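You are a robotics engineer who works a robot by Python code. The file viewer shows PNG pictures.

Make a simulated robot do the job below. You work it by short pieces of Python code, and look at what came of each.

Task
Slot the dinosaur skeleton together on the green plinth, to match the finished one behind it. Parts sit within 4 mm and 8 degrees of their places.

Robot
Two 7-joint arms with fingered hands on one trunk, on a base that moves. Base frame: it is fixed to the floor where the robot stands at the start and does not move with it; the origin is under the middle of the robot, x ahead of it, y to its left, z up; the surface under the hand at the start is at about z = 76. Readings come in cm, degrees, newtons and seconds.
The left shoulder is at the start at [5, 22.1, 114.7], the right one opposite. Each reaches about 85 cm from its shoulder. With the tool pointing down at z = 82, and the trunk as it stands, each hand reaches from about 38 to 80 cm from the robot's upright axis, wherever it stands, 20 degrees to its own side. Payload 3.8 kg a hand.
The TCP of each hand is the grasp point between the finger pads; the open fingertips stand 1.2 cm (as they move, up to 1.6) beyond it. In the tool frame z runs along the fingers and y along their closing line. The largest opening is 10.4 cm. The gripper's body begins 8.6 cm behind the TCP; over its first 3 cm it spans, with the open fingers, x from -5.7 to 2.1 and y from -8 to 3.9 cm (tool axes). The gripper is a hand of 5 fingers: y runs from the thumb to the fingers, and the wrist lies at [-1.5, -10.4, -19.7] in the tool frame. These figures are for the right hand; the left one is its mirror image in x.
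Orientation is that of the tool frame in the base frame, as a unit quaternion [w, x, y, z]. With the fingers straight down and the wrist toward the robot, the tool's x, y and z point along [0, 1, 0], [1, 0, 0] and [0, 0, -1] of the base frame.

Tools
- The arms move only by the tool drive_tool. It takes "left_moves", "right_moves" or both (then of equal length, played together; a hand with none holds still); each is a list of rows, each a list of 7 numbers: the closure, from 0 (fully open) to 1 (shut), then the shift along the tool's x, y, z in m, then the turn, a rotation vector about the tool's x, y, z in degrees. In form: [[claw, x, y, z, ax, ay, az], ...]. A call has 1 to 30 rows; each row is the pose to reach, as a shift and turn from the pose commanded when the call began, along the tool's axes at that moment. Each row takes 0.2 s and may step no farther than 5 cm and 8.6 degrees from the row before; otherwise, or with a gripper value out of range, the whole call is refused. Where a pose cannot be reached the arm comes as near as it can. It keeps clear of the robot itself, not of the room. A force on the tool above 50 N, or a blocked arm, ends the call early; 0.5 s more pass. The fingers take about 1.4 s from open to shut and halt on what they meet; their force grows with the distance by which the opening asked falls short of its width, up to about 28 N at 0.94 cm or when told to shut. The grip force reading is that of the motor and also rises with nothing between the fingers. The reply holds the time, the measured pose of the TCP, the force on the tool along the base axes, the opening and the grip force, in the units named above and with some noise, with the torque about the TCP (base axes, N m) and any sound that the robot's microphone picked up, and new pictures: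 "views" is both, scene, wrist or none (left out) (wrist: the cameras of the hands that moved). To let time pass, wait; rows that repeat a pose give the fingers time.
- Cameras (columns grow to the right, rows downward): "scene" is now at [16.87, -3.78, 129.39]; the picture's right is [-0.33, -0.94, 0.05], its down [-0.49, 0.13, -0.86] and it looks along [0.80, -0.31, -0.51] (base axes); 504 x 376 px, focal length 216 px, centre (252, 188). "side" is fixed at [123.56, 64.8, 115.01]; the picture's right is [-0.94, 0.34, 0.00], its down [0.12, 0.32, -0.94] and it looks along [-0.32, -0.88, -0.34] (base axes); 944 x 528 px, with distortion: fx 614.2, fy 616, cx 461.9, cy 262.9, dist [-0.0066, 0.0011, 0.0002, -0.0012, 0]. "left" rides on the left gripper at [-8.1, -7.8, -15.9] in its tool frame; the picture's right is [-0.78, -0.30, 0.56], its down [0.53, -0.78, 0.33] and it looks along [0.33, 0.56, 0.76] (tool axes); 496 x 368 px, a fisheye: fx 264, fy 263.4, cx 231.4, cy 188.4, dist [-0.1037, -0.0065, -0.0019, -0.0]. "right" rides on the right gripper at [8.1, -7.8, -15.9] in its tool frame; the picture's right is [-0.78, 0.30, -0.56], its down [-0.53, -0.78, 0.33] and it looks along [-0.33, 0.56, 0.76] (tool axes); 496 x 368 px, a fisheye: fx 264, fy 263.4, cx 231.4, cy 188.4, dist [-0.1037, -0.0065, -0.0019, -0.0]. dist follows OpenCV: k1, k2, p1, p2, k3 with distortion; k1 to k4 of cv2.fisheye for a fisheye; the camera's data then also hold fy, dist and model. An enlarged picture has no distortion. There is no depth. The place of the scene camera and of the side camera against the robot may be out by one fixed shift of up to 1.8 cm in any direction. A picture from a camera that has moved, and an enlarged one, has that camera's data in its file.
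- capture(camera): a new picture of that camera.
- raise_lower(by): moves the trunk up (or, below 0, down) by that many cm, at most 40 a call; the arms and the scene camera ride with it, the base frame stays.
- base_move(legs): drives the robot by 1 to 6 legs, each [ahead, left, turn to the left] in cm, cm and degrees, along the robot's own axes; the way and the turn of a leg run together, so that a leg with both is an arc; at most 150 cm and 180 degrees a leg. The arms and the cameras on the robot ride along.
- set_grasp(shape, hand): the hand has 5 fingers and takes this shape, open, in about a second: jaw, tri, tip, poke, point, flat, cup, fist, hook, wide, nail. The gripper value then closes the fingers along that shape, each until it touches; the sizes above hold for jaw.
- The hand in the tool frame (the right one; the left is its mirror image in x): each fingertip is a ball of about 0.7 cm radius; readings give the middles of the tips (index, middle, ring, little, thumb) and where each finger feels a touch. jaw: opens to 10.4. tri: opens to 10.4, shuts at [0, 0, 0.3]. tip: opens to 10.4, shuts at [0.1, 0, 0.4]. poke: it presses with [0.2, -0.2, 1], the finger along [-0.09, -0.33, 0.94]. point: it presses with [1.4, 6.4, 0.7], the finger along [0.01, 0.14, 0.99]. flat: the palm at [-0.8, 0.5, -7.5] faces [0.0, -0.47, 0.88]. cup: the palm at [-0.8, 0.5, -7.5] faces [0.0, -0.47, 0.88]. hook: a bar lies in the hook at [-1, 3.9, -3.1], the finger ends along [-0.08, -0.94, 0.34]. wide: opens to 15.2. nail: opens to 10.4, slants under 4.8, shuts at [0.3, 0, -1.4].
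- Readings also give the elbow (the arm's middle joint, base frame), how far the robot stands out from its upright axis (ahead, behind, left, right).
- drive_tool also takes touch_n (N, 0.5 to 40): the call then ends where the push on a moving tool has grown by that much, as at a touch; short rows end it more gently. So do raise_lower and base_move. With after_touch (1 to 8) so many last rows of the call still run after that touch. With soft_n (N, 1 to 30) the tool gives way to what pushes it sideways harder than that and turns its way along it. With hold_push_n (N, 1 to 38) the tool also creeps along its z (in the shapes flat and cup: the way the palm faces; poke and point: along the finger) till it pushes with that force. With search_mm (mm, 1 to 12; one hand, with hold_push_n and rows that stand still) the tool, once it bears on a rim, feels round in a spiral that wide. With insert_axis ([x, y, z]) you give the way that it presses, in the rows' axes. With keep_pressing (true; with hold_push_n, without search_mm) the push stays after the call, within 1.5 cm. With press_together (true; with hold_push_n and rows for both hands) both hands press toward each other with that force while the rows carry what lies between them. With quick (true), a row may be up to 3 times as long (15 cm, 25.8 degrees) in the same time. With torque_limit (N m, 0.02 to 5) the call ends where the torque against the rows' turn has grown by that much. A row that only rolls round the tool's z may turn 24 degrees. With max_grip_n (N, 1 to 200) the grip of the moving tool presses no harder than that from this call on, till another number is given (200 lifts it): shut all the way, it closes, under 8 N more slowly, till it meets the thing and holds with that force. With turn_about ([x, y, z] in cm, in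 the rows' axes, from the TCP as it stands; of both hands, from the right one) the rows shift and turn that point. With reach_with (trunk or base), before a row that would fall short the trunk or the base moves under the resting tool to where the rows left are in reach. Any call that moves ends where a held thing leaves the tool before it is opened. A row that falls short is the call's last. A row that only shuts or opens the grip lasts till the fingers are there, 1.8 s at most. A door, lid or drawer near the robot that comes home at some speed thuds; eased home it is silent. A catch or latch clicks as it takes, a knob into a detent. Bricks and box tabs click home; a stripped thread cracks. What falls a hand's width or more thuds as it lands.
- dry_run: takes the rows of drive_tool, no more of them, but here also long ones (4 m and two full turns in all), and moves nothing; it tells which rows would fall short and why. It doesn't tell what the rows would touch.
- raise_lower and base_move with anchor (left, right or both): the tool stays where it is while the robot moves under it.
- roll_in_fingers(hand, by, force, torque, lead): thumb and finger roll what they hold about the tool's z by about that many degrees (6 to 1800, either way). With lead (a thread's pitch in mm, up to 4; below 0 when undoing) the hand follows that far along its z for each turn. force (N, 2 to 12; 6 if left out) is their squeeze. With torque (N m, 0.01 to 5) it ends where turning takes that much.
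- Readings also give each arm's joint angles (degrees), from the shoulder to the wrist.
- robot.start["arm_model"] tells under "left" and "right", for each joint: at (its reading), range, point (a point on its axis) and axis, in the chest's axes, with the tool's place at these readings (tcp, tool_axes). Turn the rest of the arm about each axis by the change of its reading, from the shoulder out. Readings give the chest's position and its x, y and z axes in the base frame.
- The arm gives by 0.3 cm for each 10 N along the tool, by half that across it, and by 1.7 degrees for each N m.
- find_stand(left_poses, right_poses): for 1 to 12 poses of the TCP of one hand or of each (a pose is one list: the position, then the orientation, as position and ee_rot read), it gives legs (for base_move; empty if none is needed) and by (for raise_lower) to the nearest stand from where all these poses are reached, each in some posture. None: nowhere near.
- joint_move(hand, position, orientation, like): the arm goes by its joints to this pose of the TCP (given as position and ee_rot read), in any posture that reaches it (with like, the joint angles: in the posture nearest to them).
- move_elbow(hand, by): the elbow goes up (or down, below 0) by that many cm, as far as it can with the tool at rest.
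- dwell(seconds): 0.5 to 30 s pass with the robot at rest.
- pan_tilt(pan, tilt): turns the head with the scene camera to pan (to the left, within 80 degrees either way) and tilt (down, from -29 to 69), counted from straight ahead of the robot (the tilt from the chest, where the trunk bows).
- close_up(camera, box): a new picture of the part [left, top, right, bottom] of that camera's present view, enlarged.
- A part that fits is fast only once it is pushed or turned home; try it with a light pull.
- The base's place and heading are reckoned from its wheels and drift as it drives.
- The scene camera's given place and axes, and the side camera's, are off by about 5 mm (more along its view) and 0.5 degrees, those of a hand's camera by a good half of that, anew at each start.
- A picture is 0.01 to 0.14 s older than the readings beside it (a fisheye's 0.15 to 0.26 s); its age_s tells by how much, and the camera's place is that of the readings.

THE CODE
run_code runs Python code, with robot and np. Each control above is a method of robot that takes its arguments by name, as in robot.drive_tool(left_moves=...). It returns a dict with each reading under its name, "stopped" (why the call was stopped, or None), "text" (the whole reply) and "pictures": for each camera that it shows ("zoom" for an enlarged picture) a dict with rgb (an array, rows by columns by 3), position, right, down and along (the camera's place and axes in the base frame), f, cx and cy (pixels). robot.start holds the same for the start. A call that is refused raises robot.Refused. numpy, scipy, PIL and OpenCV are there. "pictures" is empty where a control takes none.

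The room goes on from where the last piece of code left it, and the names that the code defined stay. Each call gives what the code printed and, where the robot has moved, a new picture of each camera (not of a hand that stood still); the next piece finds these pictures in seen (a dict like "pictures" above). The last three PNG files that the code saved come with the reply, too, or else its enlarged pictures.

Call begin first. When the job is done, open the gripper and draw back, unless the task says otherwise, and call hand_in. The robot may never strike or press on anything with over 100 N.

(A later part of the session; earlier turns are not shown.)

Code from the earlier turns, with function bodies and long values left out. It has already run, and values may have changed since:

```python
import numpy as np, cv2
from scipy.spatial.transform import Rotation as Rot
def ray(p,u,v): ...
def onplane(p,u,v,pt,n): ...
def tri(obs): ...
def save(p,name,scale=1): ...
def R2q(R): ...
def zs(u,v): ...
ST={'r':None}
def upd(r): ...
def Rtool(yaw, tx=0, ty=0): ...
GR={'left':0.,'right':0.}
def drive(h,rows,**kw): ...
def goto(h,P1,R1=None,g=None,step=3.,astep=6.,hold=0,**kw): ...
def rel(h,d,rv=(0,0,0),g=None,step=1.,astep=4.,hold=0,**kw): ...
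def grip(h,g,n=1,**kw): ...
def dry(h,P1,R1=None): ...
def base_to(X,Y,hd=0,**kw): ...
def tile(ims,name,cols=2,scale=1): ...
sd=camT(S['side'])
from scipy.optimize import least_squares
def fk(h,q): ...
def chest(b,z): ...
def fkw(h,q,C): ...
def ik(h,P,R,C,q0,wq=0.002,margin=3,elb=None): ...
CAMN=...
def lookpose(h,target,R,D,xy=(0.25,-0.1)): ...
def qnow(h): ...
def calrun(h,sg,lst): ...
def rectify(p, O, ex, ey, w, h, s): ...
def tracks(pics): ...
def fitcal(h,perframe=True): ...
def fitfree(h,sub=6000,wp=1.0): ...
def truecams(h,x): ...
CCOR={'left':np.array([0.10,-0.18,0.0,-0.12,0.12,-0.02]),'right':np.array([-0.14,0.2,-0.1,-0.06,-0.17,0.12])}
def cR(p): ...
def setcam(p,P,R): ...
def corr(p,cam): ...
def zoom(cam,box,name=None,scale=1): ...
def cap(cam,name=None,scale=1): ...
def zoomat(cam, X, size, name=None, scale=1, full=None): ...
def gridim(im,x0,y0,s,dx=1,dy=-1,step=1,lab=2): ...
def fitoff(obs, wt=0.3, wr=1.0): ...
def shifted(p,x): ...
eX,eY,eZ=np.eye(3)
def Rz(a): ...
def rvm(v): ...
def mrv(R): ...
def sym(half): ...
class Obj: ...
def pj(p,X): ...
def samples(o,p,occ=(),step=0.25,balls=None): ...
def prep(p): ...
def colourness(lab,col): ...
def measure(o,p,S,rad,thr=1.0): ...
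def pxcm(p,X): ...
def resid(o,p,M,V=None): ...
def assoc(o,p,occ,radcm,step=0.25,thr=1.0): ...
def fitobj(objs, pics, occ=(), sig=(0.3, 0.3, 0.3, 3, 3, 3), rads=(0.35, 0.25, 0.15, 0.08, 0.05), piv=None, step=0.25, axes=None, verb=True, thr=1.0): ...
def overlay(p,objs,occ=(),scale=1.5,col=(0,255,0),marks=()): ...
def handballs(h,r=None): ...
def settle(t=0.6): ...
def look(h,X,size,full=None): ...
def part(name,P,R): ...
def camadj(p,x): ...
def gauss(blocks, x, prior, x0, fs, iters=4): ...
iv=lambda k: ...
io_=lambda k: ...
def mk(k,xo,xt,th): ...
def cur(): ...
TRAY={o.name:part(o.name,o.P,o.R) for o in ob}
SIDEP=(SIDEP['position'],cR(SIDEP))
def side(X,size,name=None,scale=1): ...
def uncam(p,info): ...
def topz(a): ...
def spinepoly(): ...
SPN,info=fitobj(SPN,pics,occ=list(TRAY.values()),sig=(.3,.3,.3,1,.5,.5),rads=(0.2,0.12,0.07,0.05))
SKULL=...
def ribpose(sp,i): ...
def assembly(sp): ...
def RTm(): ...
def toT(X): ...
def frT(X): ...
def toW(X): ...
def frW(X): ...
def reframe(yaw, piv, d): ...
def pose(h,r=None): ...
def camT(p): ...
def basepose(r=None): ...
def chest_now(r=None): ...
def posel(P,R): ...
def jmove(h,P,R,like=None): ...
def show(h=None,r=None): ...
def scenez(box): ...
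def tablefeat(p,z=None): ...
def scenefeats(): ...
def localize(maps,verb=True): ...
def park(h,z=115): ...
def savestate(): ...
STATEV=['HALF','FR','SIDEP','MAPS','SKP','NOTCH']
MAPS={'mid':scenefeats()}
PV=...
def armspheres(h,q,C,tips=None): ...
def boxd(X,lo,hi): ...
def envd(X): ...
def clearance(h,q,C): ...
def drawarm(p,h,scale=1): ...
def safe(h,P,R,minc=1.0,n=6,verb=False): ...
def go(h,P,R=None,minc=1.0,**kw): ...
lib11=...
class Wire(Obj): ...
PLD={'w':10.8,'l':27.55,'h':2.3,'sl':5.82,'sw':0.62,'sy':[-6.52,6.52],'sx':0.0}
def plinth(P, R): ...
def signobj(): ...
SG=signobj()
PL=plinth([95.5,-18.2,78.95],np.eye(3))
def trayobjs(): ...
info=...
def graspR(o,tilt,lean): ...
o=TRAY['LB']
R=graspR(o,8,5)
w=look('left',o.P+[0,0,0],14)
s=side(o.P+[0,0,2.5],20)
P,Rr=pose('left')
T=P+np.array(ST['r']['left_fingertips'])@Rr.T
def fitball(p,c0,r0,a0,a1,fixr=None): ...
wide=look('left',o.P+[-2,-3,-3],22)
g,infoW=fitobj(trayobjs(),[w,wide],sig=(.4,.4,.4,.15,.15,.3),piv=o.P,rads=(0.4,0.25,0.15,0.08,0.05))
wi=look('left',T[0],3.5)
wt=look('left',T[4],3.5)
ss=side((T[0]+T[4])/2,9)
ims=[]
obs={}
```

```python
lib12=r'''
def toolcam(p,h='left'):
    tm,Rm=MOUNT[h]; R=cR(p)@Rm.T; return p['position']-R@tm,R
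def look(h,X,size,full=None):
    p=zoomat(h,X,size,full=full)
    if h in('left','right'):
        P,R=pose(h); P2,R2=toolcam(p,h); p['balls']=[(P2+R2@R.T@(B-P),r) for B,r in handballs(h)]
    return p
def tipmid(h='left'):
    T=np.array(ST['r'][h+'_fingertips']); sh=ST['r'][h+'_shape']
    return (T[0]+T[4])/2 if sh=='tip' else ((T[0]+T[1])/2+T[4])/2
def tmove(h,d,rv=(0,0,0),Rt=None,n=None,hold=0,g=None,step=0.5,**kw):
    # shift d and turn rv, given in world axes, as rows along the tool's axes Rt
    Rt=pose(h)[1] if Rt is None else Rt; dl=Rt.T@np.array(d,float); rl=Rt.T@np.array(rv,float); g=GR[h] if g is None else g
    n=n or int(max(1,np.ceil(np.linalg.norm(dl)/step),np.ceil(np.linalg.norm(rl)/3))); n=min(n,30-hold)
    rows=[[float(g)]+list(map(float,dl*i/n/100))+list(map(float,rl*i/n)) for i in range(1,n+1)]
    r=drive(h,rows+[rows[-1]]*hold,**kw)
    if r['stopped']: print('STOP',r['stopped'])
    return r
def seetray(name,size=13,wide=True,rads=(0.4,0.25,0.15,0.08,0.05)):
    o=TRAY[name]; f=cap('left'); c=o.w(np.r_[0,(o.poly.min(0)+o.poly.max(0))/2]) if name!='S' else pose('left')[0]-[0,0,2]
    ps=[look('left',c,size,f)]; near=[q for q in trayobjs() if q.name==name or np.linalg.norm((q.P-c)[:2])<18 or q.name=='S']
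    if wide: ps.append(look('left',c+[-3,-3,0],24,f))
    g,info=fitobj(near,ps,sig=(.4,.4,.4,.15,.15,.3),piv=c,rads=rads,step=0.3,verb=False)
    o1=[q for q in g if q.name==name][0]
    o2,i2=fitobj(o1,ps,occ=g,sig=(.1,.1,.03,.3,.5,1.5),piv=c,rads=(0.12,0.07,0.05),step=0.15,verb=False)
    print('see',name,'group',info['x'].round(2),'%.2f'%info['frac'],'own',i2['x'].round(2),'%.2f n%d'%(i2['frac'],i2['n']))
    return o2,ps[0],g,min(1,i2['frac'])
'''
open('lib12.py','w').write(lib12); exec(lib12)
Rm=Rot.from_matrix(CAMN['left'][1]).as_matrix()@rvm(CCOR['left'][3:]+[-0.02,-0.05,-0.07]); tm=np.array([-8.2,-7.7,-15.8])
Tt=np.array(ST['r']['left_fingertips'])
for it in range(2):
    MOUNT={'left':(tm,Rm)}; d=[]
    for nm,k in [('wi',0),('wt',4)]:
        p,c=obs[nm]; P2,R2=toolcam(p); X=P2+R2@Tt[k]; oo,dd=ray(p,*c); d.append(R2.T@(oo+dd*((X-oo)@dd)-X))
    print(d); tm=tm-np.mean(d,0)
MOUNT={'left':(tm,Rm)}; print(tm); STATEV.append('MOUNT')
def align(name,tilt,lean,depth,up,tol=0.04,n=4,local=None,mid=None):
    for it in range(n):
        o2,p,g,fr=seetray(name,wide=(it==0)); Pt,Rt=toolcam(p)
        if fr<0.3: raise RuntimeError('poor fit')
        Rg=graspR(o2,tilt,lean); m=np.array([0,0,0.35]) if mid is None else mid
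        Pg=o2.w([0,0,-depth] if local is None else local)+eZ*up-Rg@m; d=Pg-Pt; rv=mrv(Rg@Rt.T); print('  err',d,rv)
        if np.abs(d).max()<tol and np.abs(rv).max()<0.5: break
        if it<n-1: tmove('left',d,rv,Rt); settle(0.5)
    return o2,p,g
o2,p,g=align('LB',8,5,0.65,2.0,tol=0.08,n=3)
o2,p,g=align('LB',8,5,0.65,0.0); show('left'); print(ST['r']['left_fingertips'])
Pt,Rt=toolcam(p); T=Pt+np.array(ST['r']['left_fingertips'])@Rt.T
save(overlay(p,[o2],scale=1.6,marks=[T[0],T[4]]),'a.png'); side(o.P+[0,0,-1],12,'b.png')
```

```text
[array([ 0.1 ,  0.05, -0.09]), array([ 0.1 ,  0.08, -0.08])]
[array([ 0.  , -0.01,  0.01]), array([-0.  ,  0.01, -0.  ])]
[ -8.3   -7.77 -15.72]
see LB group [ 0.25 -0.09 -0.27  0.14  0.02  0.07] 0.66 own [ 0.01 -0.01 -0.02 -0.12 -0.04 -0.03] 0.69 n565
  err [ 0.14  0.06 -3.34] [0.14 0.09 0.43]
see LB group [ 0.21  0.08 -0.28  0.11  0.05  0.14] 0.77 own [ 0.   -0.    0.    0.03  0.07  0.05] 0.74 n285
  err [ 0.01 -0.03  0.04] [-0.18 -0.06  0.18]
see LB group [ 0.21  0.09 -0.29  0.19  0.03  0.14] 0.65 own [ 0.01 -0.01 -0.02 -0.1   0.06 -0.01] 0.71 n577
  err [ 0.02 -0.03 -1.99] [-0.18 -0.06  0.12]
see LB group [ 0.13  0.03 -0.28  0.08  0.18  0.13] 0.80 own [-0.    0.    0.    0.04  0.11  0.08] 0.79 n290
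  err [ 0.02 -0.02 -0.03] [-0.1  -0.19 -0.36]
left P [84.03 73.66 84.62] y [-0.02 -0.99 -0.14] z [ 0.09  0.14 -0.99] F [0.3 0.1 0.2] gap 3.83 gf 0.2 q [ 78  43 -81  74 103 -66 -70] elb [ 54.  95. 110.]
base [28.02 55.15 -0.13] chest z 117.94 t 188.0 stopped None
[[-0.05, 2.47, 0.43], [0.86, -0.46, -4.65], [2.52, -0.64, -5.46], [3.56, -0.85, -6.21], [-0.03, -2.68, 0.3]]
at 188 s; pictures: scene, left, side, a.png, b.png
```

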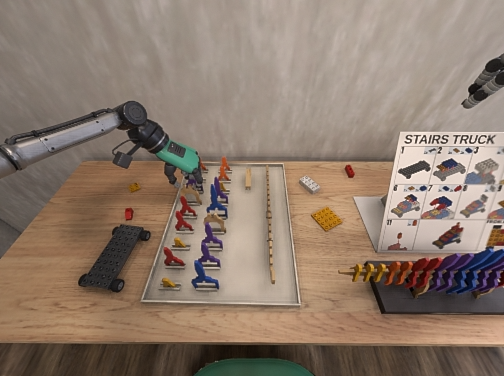

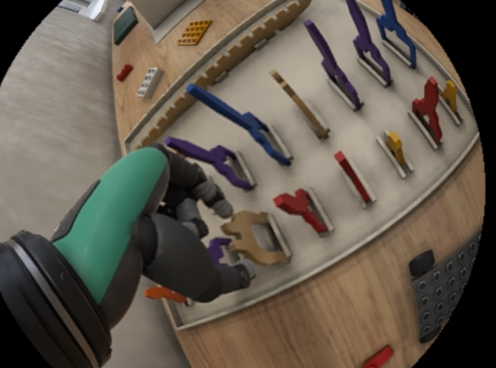

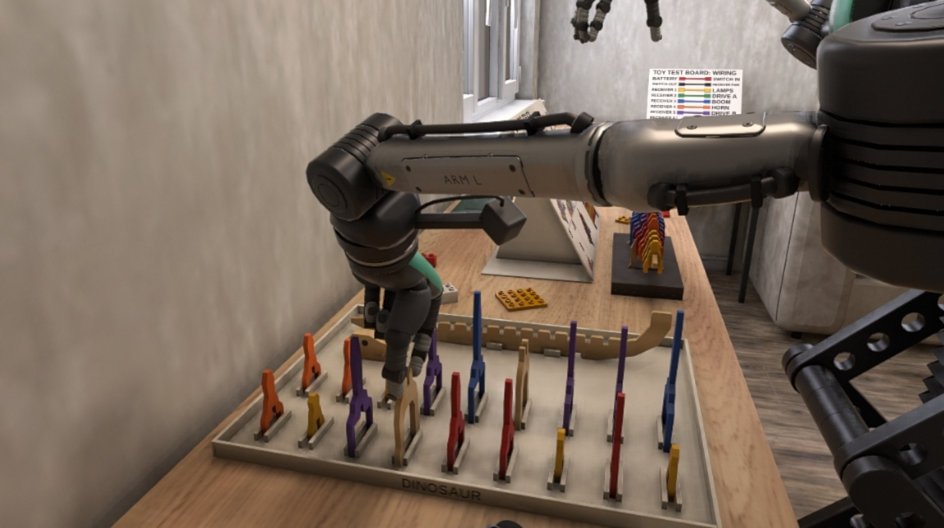

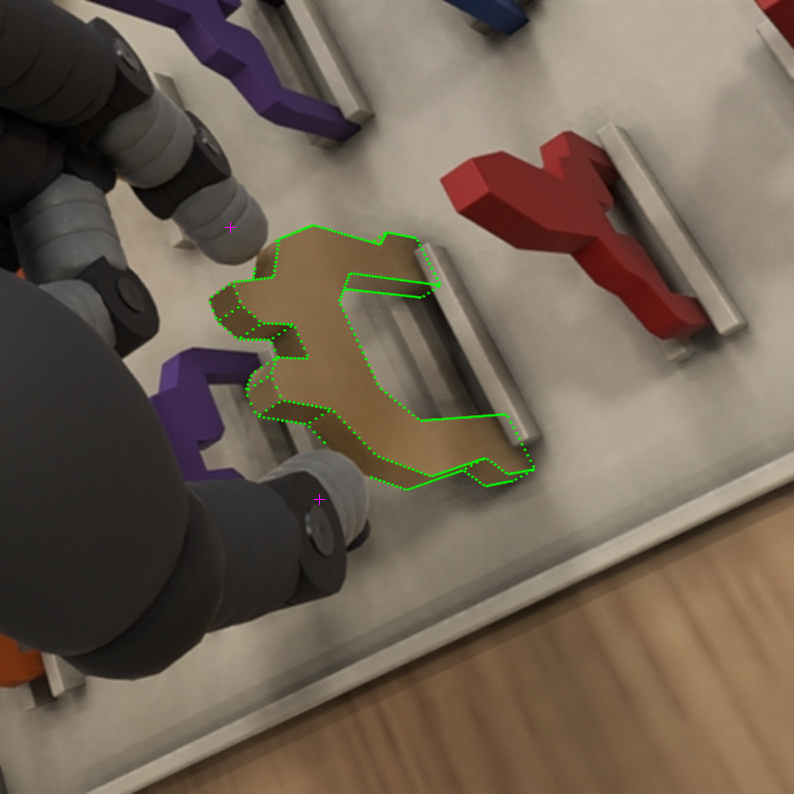

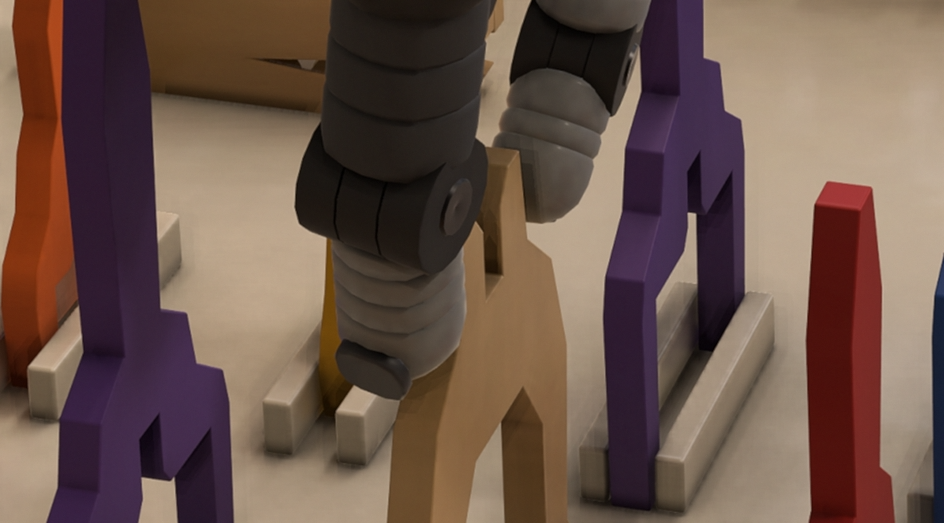

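```python
s=side(o.P+[0,0,-1],12); Tl=o2.l(T); print(Tl[[0,4]],pj(s,o.w(Tl[[0,4]])),pxcm(s,o.P))
for uv,k in [((541,168),0),((400,322),4)]:
    print(o.l(onplane(s,*uv,o.w(Tl[k]),o.R[:,1])))
def inhand(o2,p):
    Pt,Rt=toolcam(p); return o2.copy(Rt.T@(o2.P-Pt),Rt.T@o2.R)
def held(H,p):
    Pt,Rt=toolcam(p); return H.copy(Pt+Rt@H.P,Rt@H.R)
def seeheld(H,occ=(),size=None,sig=(.15,.15,.15,4,4,4),rads=(0.3,0.2,0.12,0.07,0.05),extra=(),verb=True):
    P,R=pose('left'); oo=H.copy(P+R@H.P,R@H.R); c=oo.w(np.r_[0,(oo.poly.min(0)+oo.poly.max(0))/2])
    p=look('left',c,size or max(7,np.ptp(oo.poly,axis=0).max()*1.15)); oo=held(H,p); Pt,Rt=toolcam(p)
    o3,info=fitobj(oo,[p]+list(extra),occ=occ,sig=sig,piv=Pt+Rt@[0,0,0.35],axes=oo.R,rads=rads,step=0.15,verb=verb)
    return inhand(o3,p),o3,p,info
H0=inhand(o2,p)
r=grip('left',1.0,2,max_grip_n=10); settle(); show('left'); print(ST['r']['left_fingertips']); print([l for l in r['text'].split('\n') if 'touch' in l])
H1,o3,p3,info=seeheld(H0,size=12)
tmove('left',[0,0,2.0],step=0.4); settle(); show('left')
H2,o4,p4,info=seeheld(H1,size=12); print('world tilt',mrv(o4.R))
tile([overlay(p3,[o3]),overlay(p4,[o4])],'a.png',2); side(o.P+[0,0,-1],20,'b.png')
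```

```text
[[-0.05 -2.41 -1.05]
 [-0.08  2.67 -0.2 ]] [[538.35 172.7 ]
 [400.48 314.52]] 80.30915686237105
[-0.09 -2.41 -0.98]
[-0.06  2.67 -0.3 ]
left P [84.03 73.65 84.67] y [-0.02 -0.99 -0.14] z [ 0.09  0.14 -0.99] F [0.  0.1 1.2] gap 2.19 gf 10.2 q [ 78  43 -81  74 103 -66 -70] elb [ 54.  95. 110.]
base [28.02 55.15 -0.13] chest z 117.94 t 190.1 stopped None
[[-0.04, 1.65, 0.39], [0.8, -0.34, -5.55], [2.54, -0.74, -6.4], [3.61, -0.75, -6.84], [-0.01, -1.63, 0.33]]
['left_touch: [[-0.05, 1.36, 0.52], -, -, -, [0.01, -1.17, 0.29]]']
fit LB dx [-0.02  0.12  0.01  0.97 -0.27 -0.55] sd [0.02 0.01 0.03 0.1  0.15 0.16] n 243 frac 0.76 med 0.004
left P [84.12 73.69 86.64] y [-0.02 -0.99 -0.14] z [ 0.09  0.14 -0.99] F [0.1 0.1 0.5] gap 2.19 gf 9.9 q [ 79  44 -80  75 103 -68 -68] elb [ 54.  95. 111.]
base [28.02 55.15 -0.13] chest z 117.94 t 192.2 stopped None
fit LB dx [ 0.01 -0.02 -0.02  1.63  0.6  -0.11] sd [0.02 0.01 0.03 0.09 0.11 0.13] n 300 frac 0.93 med 0.005
world tilt [ 2.63  0.56 -1.99]
at 192 s; pictures: scene, left, side, a.png, b.png
```

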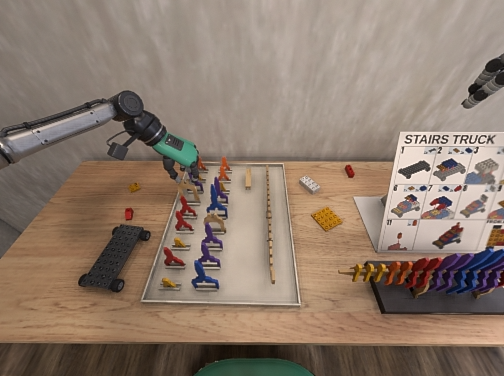

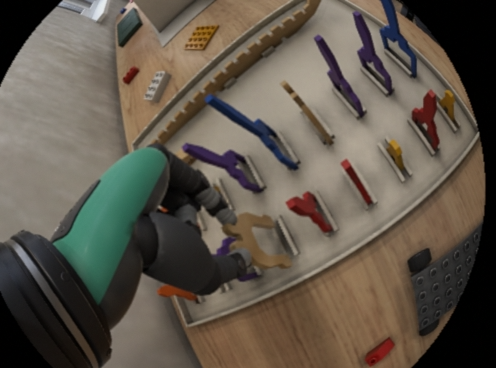

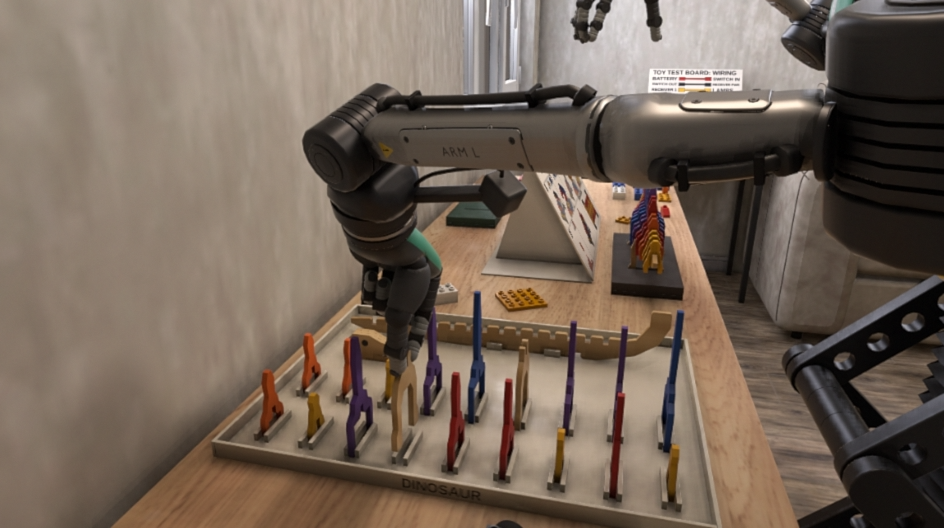

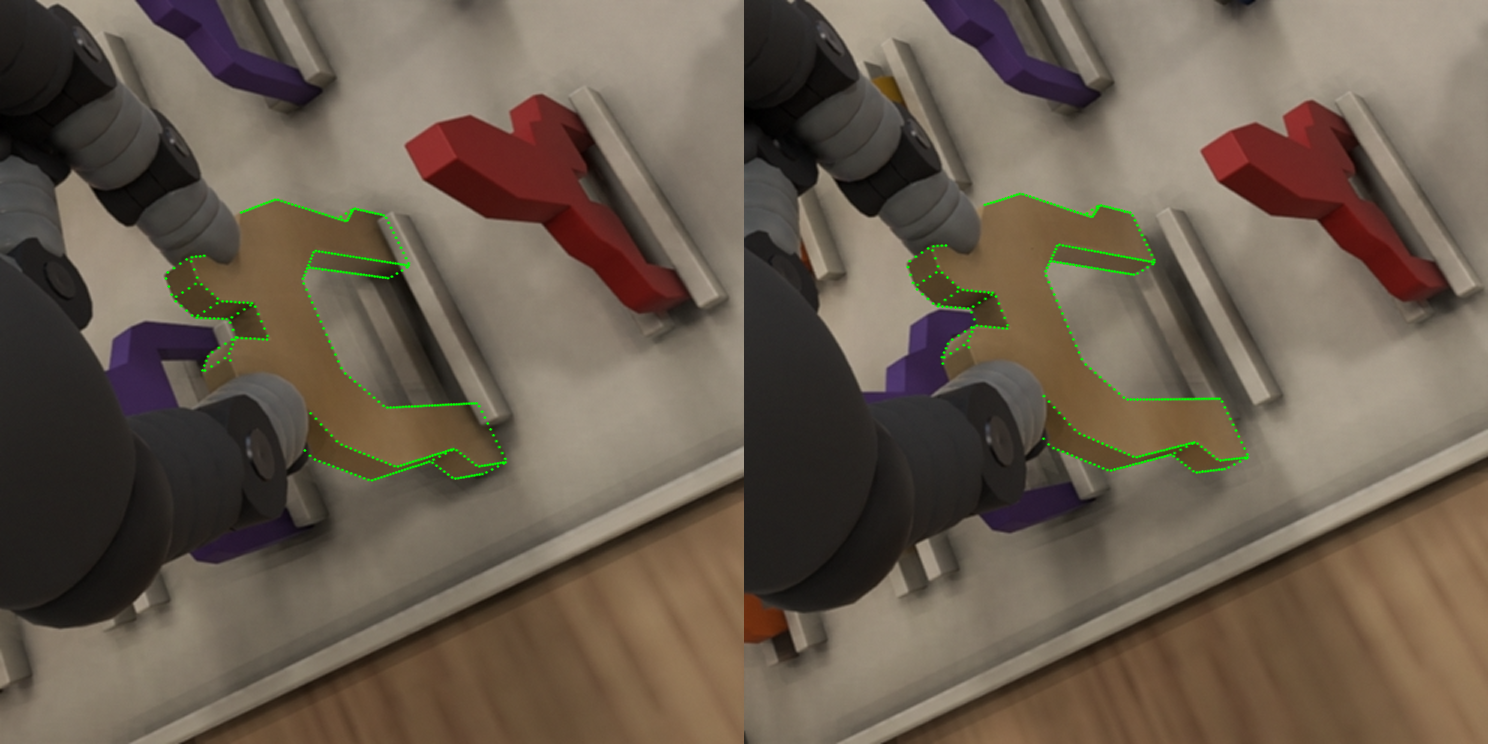

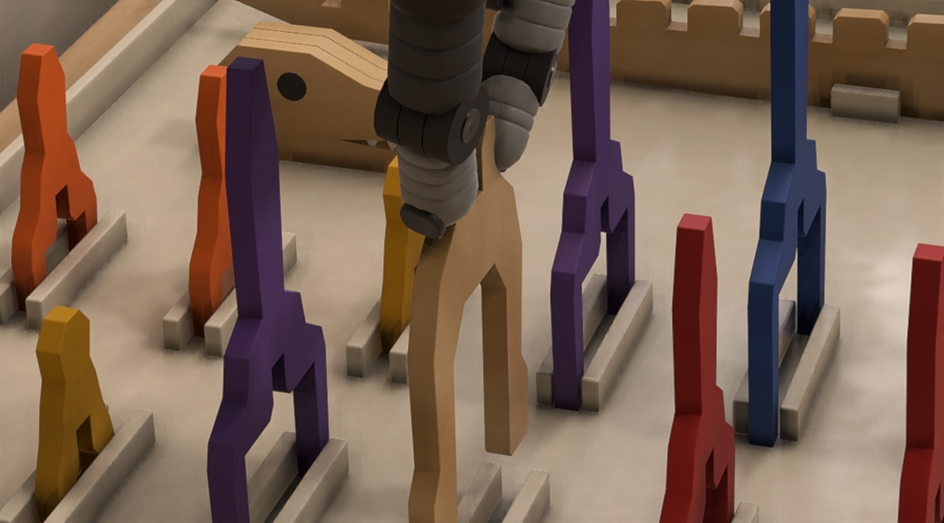

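```python
def hinfo(H):
    # part's up axis and normal in the tool frame -> effective tilt, lean, yaw
    up=H.R[:,2]; n=H.R[:,0]
    return 'tilt %.1f lean %.1f yaw %.1f mid-in-part %s'%(np.degrees(np.arctan2(-up[1],-up[2])),np.degrees(np.arcsin(up[0])),np.degrees(np.arcsin(n[1])),H.l([0,0,0.35]).round(2))
print(hinfo(H0)); print(hinfo(H1)); print(hinfo(H2)); H=H2
for i in range(2):
    settle(4); H,o4,p4,info=seeheld(H,size=12,verb=False); print(hinfo(H),info['frac'])
tmove('left',[0,0,16],step=1.0); settle(); H,o4,p4,info=seeheld(H,size=12,verb=False); print(hinfo(H),info['frac']); show('left')
save(overlay(p4,[o4],scale=1),'a.png')
```

```text
tilt 8.1 lean 5.1 yaw 0.4 mid-in-part [-0.02  0.02 -0.62]
tilt 7.1 lean 4.8 yaw 0.9 mid-in-part [-0.   -0.1  -0.64]
tilt 5.5 lean 5.4 yaw 1.1 mid-in-part [-0.01 -0.08 -0.62]
tilt 5.4 lean 5.4 yaw -0.5 mid-in-part [ 0.03 -0.08 -0.57] 0.9272151898734177
tilt 4.8 lean 5.5 yaw 1.3 mid-in-part [-0.01 -0.07 -0.58] 0.9335443037974683
tilt 4.7 lean 5.4 yaw 0.1 mid-in-part [ 0.01 -0.06 -0.57] 0.9025157232704403
left P [ 84.16  73.65 102.68] y [-0.02 -0.99 -0.14] z [ 0.09  0.14 -0.99] F [-0.6 -0.7 -0.3] gap 2.09 gf 10.1 q [ 94  44 -76  77 108 -83 -60] elb [ 55.  96. 117.]
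base [28.02 55.15 -0.13] chest z 117.89 t 204.7 stopped None
at 205 s; pictures: scene, left, side, a.png
```

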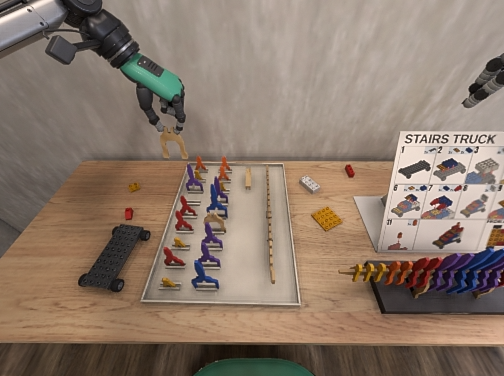

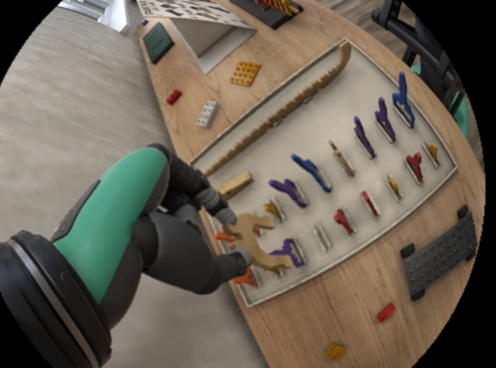

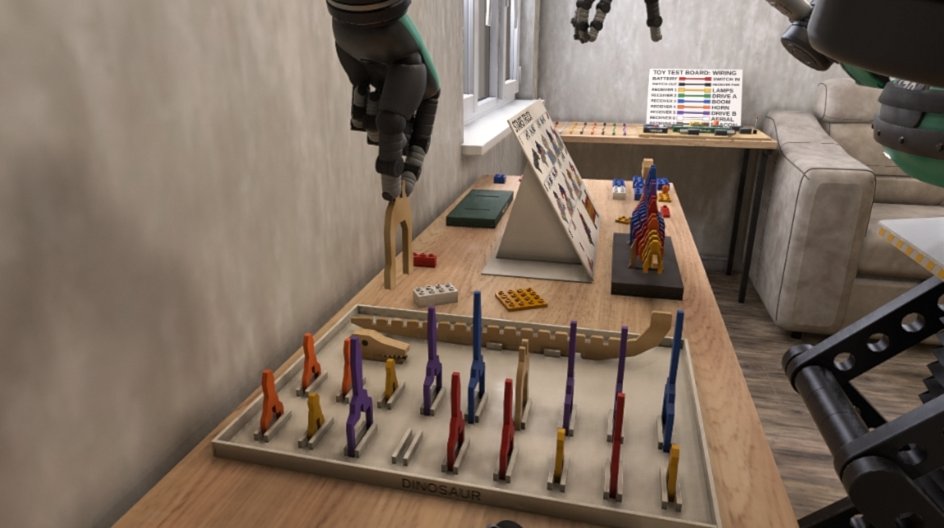

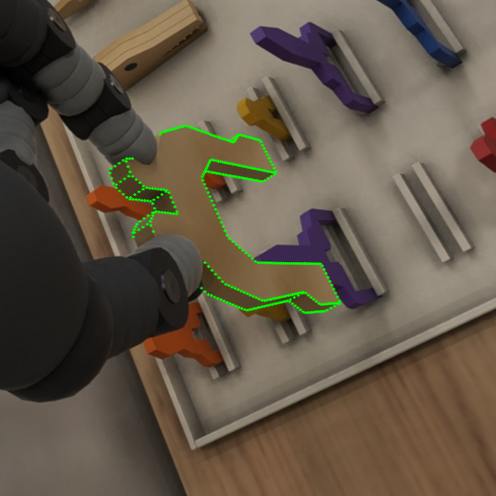

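```python
def trip(X,Y,maps):
    r=base_to(X,Y)
    if r['stopped']: raise RuntimeError('base stopped')
    if not localize([MAPS[m] for m in maps]): raise RuntimeError('lost')
del TRAY['LB']
go('left',[74,82,113],Rtool(-60,4,0)); park('left',118)
trip(28,-45,['pl27']); H,o4,p4,info=seeheld(H,size=12,verb=False); print(hinfo(H),info['frac'])
def toolfor(H,Pp,Rp):
    R=Rp@H.R.T; return Pp-R@H.P,R
def legseat(pl,k): return pl.w([0,PLD['sy'][k],-1.41+8.32]),pl.R@Rz(90)
Pp,Rp=legseat(PL[0],1)
for extra,up in [(0,0),(0,0.6),(3,1.0)]:
    P,R=toolfor(H,Pp+eZ*up,rvm([0,extra,0])@Rp); print(extra,up,P,R[:,2])
    for by in [-35,-45,-52]:
        out=[]
        for cz,el in [(118,108),(118,116),(118,130),(124,130),(112,130)]:
            C=chest((28,by,0),cz); q,e=ik('left',P,R,C,np.array([91,23,-84,64,65,-71,44.]),elb=el); c=clearance('left',q,C)
            out.append('%5.1f %-6s e%3d z%3d'%(c[0],c[2],q[3],fkw('left',q,C)[2][3][2]) if e<0.2 else '   --   %4.1f         '%e)
        print('  ',by,' | '.join(out))
```

```text
loc n 1277 / 2133 yaw 0.01 d [-0.42 -0.73] at [ 82. -44.] scale 1.0008 base [ 28.68 -43.11  -0.33] 
tilt 3.9 lean 5.2 yaw 2.5 mid-in-part [-0.05 -0.06 -0.58] 0.8832807570977917
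0 0 [ 95.58 -11.86  85.63] [-0.07  0.09 -0.99]
   -35  -0.0 wrist  e 64 z109 |  -0.3 wrist  e 64 z114 |  -0.4 wrist  e 64 z122 |  -0.3 wrist  e 52 z122 |  -0.5 wrist  e 75 z120
   -45   0.5 wrist  e 60 z109 |   0.2 wrist  e 60 z114 |   0.2 wrist  e 60 z121 |   0.4 wrist  e 47 z121 |   0.1 wrist  e 72 z119
   -52   1.0 wrist  e 52 z109 |   0.8 wrist  e 52 z114 |   0.9 wrist  e 52 z119 |   1.3 wrist  e 36 z118 |   0.7 wrist  e 65 z118
0 0.6 [ 95.58 -11.86  86.23] [-0.07  0.09 -0.99]
   -35   0.4 wrist  e 65 z109 |   0.1 wrist  e 65 z114 |   0.0 wrist  e 65 z122 |   0.1 wrist  e 53 z123 |  -0.0 wrist  e 75 z121
   -45   0.9 wrist  e 61 z109 |   0.6 wrist  e 61 z114 |   0.6 wrist  e 61 z121 |   0.8 wrist  e 48 z121 |   0.5 wrist  e 72 z119
   -52   1.4 wrist  e 53 z109 |   1.2 wrist  e 53 z114 |   1.3 wrist  e 53 z119 |   1.6 wrist  e 37 z119 |   1.1 wrist  e 65 z118
3 1.0 [ 95.57 -11.86  86.63] [-0.12  0.09 -0.99]
   -35   1.9 wrist  e 61 z109 |   1.7 wrist  e 61 z114 |   1.6 wrist  e 61 z121 |   1.7 wrist  e 49 z122 |   1.5 wrist  e 72 z121
   -45   2.4 wrist  e 57 z109 |   2.2 wrist  e 57 z114 |   2.2 wrist  e 57 z121 |   2.4 wrist  e 43 z121 |   2.1 wrist  e 68 z119
   -52   2.4 fore   e 48 z110 |   2.7 wrist  e 48 z114 |   2.8 wrist  e 48 z118 |   2.9 flange e 30 z118 |   2.6 wrist  e 61 z118
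at 214 s; pictures: scene, right, left, side, 403_zoom.png, 404_zoom.png, 406_zoom.png
```

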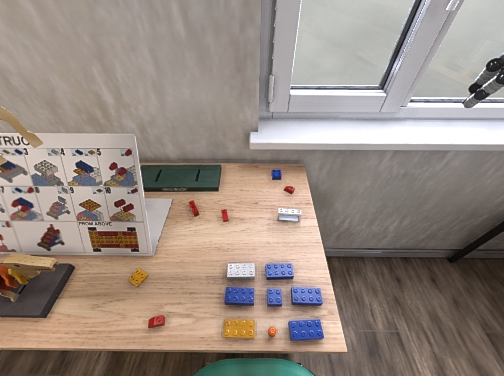

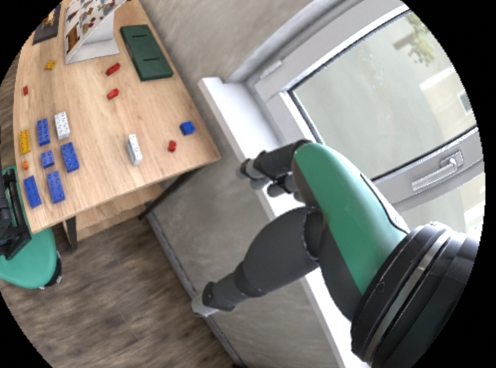

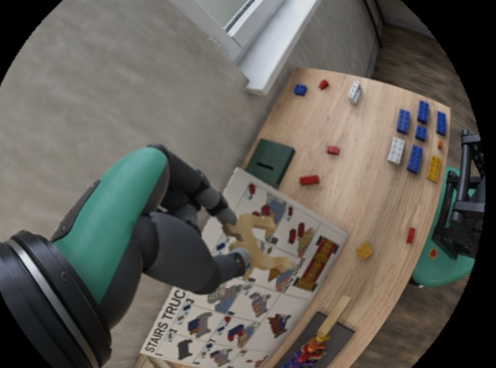

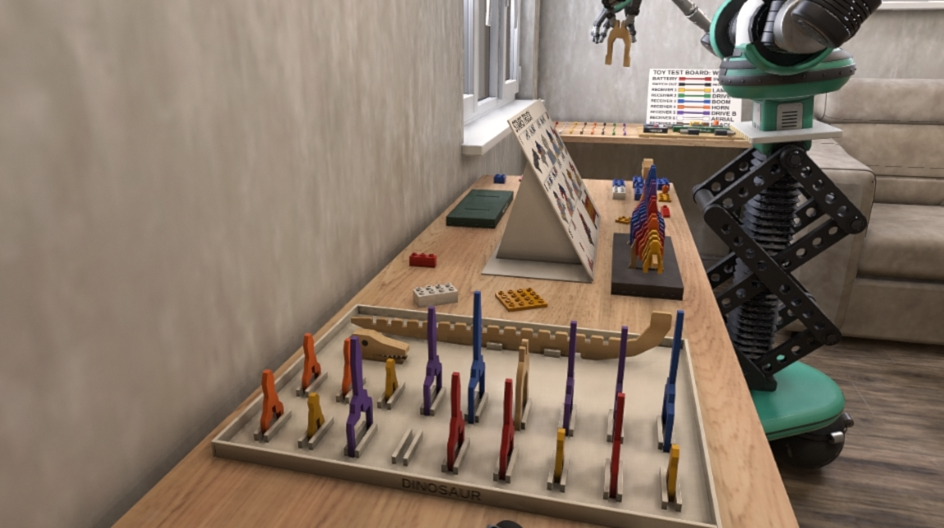

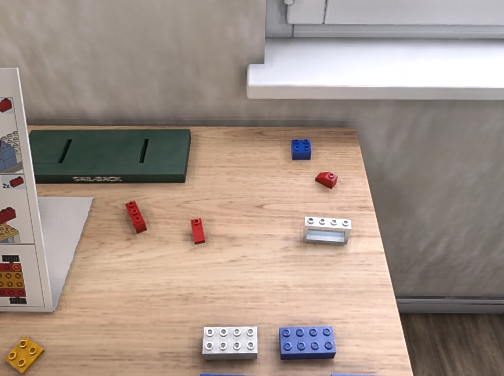

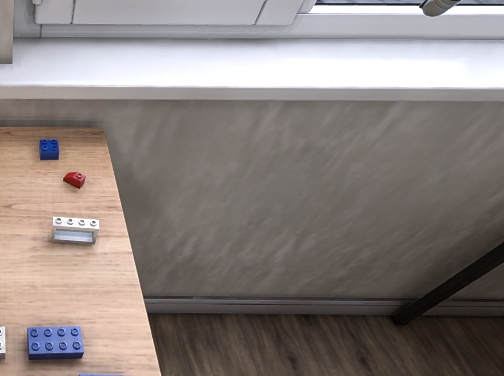

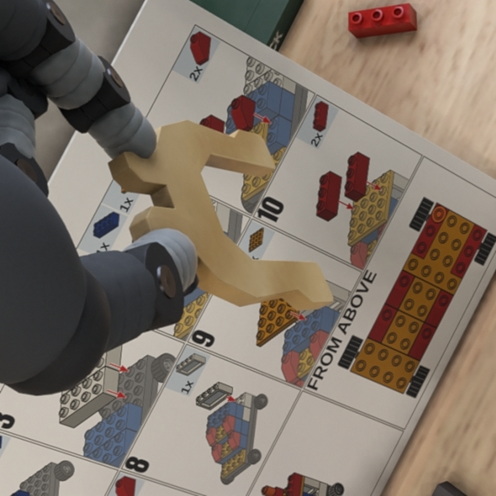

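```python
lib13=r'''
def sidep(X,size):
    p=zoomat('side',X,size,full=setcam(sd,*SIDEPL)); return setcam(p,*SIDEPL)
def camfit(statics,ps,occ,sig,piv,rads,name=''):
    g,info=fitobj(statics,ps,occ=occ,sig=sig,piv=piv,rads=rads,step=0.25,verb=False,thr=0.5)
    return [uncam(p,info) for p in ps],info
def uncam(p,info):
    G=info['G']; f=lambda X:info['piv']+G.T@(X-info['piv']-info['d'])
    q=setcam(p,f(p['position']),G.T@cR(p))
    if 'balls' in p: q['balls']=[(f(B),r) for B,r in p['balls']]
    return q
LASTC={}
def seeplace(H,statics,focus,size=11,useside=True,first=False,hsig=(.05,.05,.05,2,2,2),wide=24,sidesize=20,verb=True):
    f=cap('left'); P,R=pose('left'); oo=H.copy(P+R@H.P,R@H.R)
    ps=[look('left',focus,size,f),look('left',np.array([95.5,focus[1]-3,80.5]),wide,f)]
    if not first and 'info' in LASTC: ps=[uncam(p,LASTC['info']) for p in ps]
    base=LASTC['info'] if (not first and 'info' in LASTC) else None
    rads=(0.5,0.35,0.22,0.12,0.07,0.05) if first else (0.22,0.12,0.07,0.05)
    ps,info=camfit(statics,ps,[SG,held(H,ps[0])],(.4,.4,.3,.15,.15,.3) if first else (.15,.15,.15,.1,.1,.15),focus,rads)
    Pt,Rt=toolcam(ps[0]); P0,R0=toolcam(corr_only(f)); G=R0@Rt.T
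    LASTC['info']=dict(G=G,piv=Pt,d=P0-Pt)
    oo=held(H,ps[0]); pics=list(ps[:1])
    if useside:
        s=sidep(focus,sidesize); s['balls']=ps[0]['balls']; pics.append(s)
    o3,i3=fitobj(oo,pics,occ=statics+[SG],sig=hsig,piv=Pt+Rt@[0,0,0.35],axes=oo.R,rads=(0.25,0.15,0.08,0.05),step=0.15,verb=False)
    if verb: print('place: cam',info['x'].round(2),'%.2f'%info['frac'],'held',i3['x'].round(2),'%.2f n%d'%(i3['frac'],i3['n']))
    return inhand(o3,ps[0]),o3,pics+ps[1:],(Pt,Rt),min(info['frac'],i3['frac'])
def corr_only(f): return f
def steer(o3,T,Pg,Rg,ref,**kw):
    # move so that the part's point ref (local) and its axes get to the goal
    Pt,Rt=T; G=Rg@o3.R.T; a=o3.w(ref); b=Pg+Rg@np.array(ref,float); d=b+G@(Pt-a)-Pt
    return tmove('left',d,mrv(G),Rt,**kw)
def perr(o3,Pg,Rg,ref): return Rg.T@(o3.w(ref)-(Pg+Rg@np.array(ref,float))), mrv(Rg.T@o3.R)
'''
open('lib13.py','w').write(lib13); exec(lib13)
trip(28,-51,['pl27']); MAPS['pl51']=scenefeats()
SIDEPL=SIDEP; s=sidep([95.5,-18,80],26); [s],info=camfit(PL,[s],[SG],(.5,.8,.5,.02,.02,.1),[95.5,-18,79],(0.6,0.4,0.25,0.15,0.1)); print(info['x'],info['frac']); SIDEPL=(s['position'],cR(s))
Pp,Rp=legseat(PL[0],1); P,R=toolfor(H,Pp+eZ*5.4,rvm([0,3,0])@Rp)
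go('left',[78,-16,118],Rtool(-10,4,3)); go('left',P+[-1,0,25],R); go('left',P+[0,0,6],R); go('left',P,R,step=1.5); settle(); show('left'); print(clearance('left',qnow('left'),chest_now()))
H,o3,pics,T,fr=seeplace(H,PL,Pp+[0,0,-3],size=14,first=True); print(hinfo(H),perr(o3,Pp,Rp,[0,0,-8.32]))
tile([overlay(pics[0],PL+[o3],scale=1.5),overlay(pics[1],PL+[o3],occ=[SG],scale=1)],'a.png',2)
```

```text
loc n 874 / 1481 yaw -0.00 d [-0.03  0.06] at [ 82. -45.] scale 1.0021 base [ 27.79 -51.07   0.07] 
[-0.52  0.02  0.17 -0.02 -0.    0.43] 0.7860262008733624
left P [ 95.57 -11.78  91.2 ] y [ 0.99  0.04 -0.12] z [-0.12  0.09 -0.99] F [-0.1 -0.2 -0.6] gap 2.04 gf 10.7 q [ 82  43 -73  53  66 -61  11] elb [ 55. -11. 113.]
base [ 27.79 -51.07   0.07] chest z 118.06 t 223.3 stopped None
(5.2, 'sign', 'flange')
place: cam [ 0.26 -0.   -0.3  -0.05 -0.23  0.05] 0.89 held [-0.03 -0.01 -0.06 -0.44 -0.15  1.67] 0.87 n480
tilt 4.3 lean 5.1 yaw 0.8 mid-in-part [-0.02 -0.04 -0.52] (array([0.09, 0.47, 6.04]), array([ 2.71, -0.34,  1.72]))
at 223 s; pictures: scene, right, left, side, a.png
```

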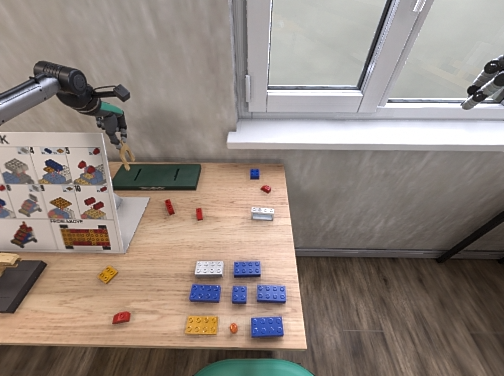

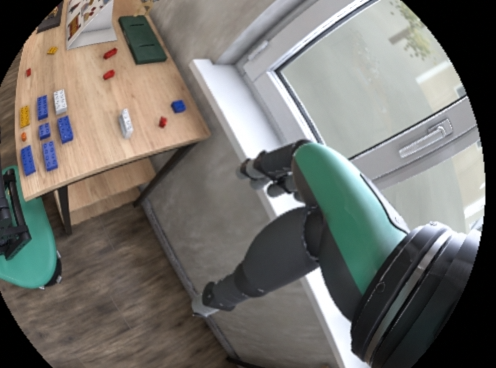

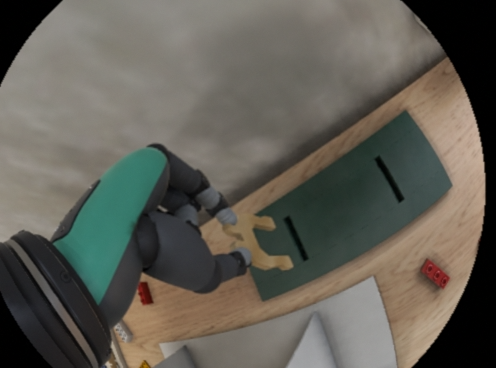

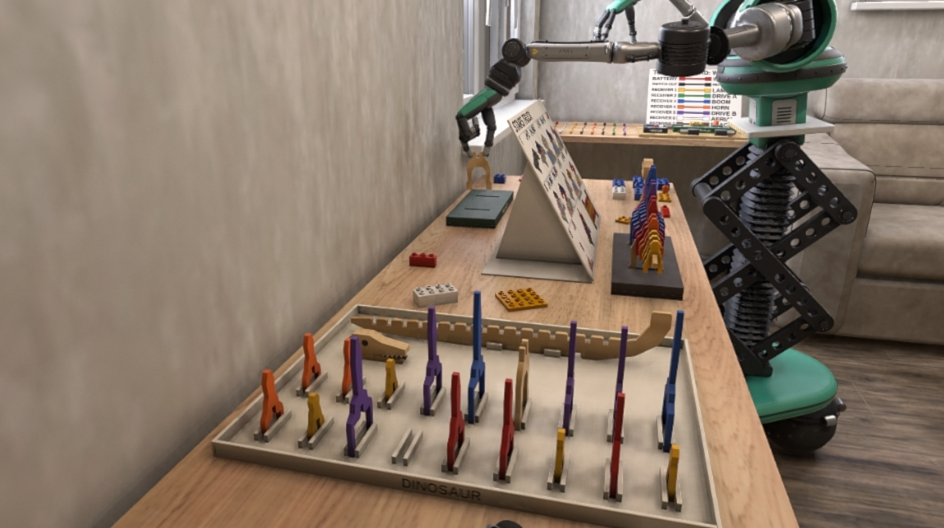

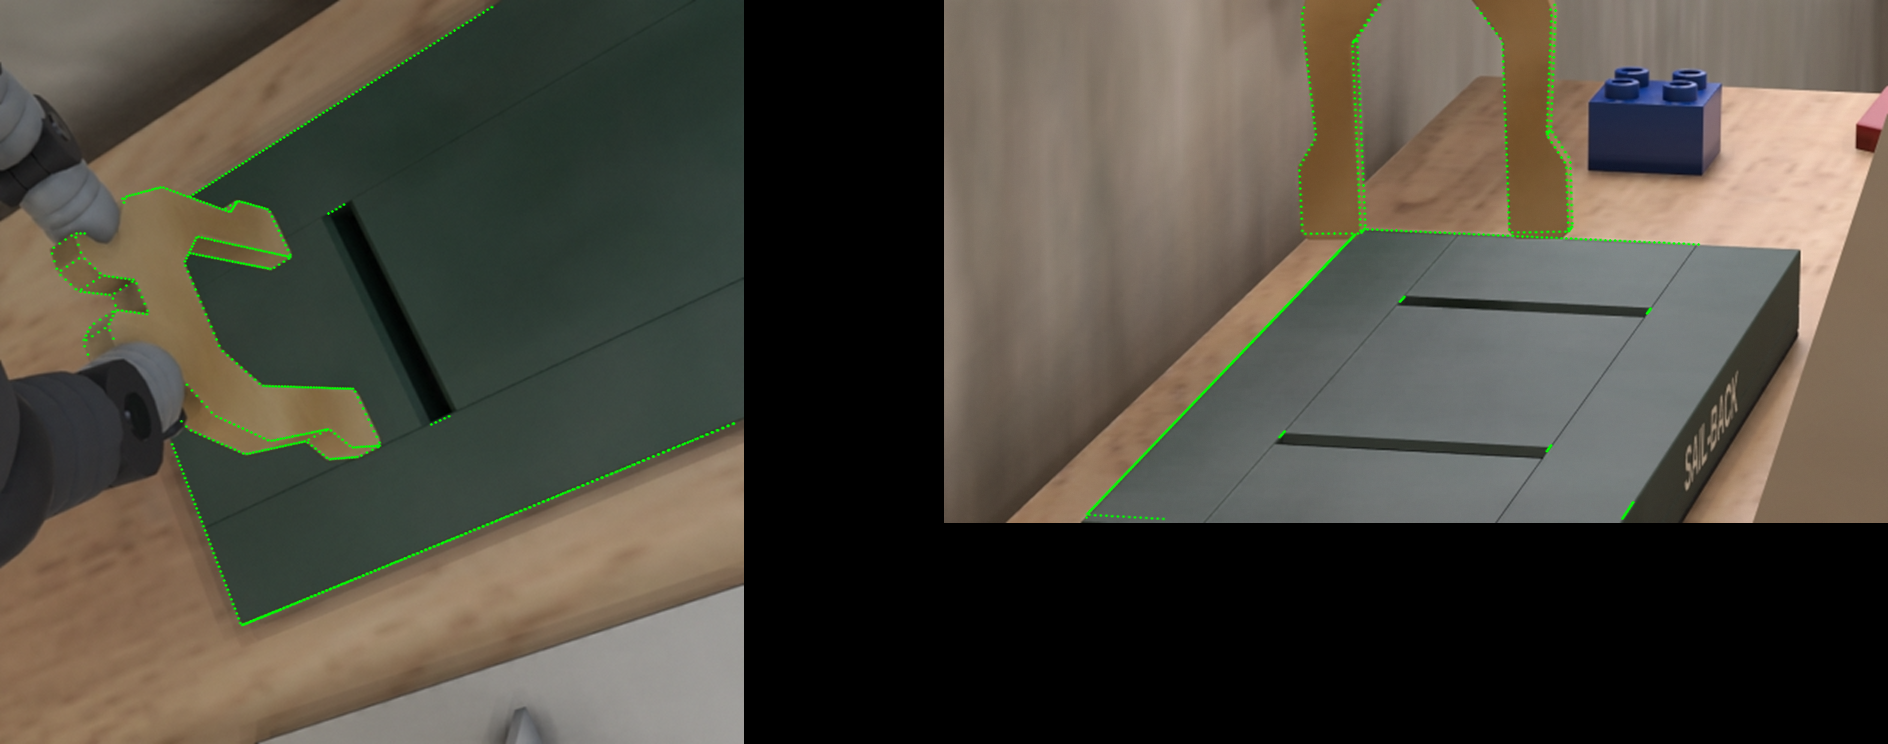

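```python
l7=open('lib7.py').read().replace("if q is not o and q.name!=o.name]","if q is not o and q.name!=o.name and not (o.name[:4]=='slot' and q.name=='G')]"); open('lib7.py','w').write(l7); exec(l7); exec(lib12)
l11=open('lib11.py').read().replace("(82.5,98),(87.5,76.6)]","(80.5,97),(84.5,76.6)]"); open('lib11.py','w').write(l11); exec(l11); PLD['sy']=[-6.6,6.42]; PL=plinth([95.5,-18.2,78.95],np.eye(3)); SG=signobj()
s=sidep([95.5,-18,80],24); [s],info=camfit(PL,[s],[SG,o3],(.2,.5,.2,.02,.02,.1),[95.5,-18,79],(0.25,0.15,0.1,0.07)); print(info['x'],info['frac']); SIDEPL=(s['position'],cR(s))
ref=np.array([0,0,-8.32]); Rg=rvm([0,2,0])@Rp
def goal(up,Rg): return Pp+Rp@ref+eZ*up-Rg@ref
for up in [2.6,1.9,1.9]:
    steer(o3,T,goal(up,Rg),Rg,ref,touch_n=3); settle(0.5)
    H,o3,pics,T,fr=seeplace(H,PL,Pp+[0,0,-3.5],size=13,sidesize=20); print(hinfo(H),perr(o3,Pp,Rp,ref),clearance('left',qnow('left'),chest_now()))
tile([overlay(pics[0],PL+[o3],scale=1.1),overlay(pics[1],PL+[o3],occ=[SG],scale=1)],'a.png',2)
p2=scenez([20,60,200,195]); save(drawarm(p2,'left',1.5),'b.png')
```

```text
[ 0.15 -0.74 -0.17 -0.   -0.01  0.04] 0.551923076923077
place: cam [-0.08  0.03 -0.12 -0.09  0.01 -0.12] 0.65 held [ 0.01  0.   -0.02  0.08  0.07  0.18] 0.81 n548
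tilt 4.3 lean 5.1 yaw 0.6 mid-in-part [-0.03 -0.04 -0.5 ] (array([-0.07,  0.04,  2.65]), array([ 2.4 ,  0.18, -0.08])) (3.6, 'sign', 'fore')
place: cam [ 0.03  0.01  0.05 -0.07 -0.04  0.04] 0.63 held [ 0.    0.01 -0.01  0.08  0.09  0.09] 0.77 n570
tilt 4.2 lean 5.2 yaw 0.5 mid-in-part [-0.03 -0.05 -0.49] (array([-0.16, -0.05,  1.84]), array([ 1.9 ,  0.07, -0.05])) (2.8, 'sign', 'wrist')
place: cam [-0.01  0.02 -0.07  0.01 -0.08 -0.05] 0.69 held [-0.01  0.    0.01 -0.08 -0.08  0.01] 0.78 n569
tilt 4.3 lean 5.2 yaw 0.5 mid-in-part [-0.02 -0.06 -0.5 ] (array([ 0.1 , -0.06,  1.93]), array([ 1.9 ,  0.01, -0.  ])) (2.9, 'sign', 'wrist')
at 228 s; pictures: scene, left, side, a.png, b.png
```

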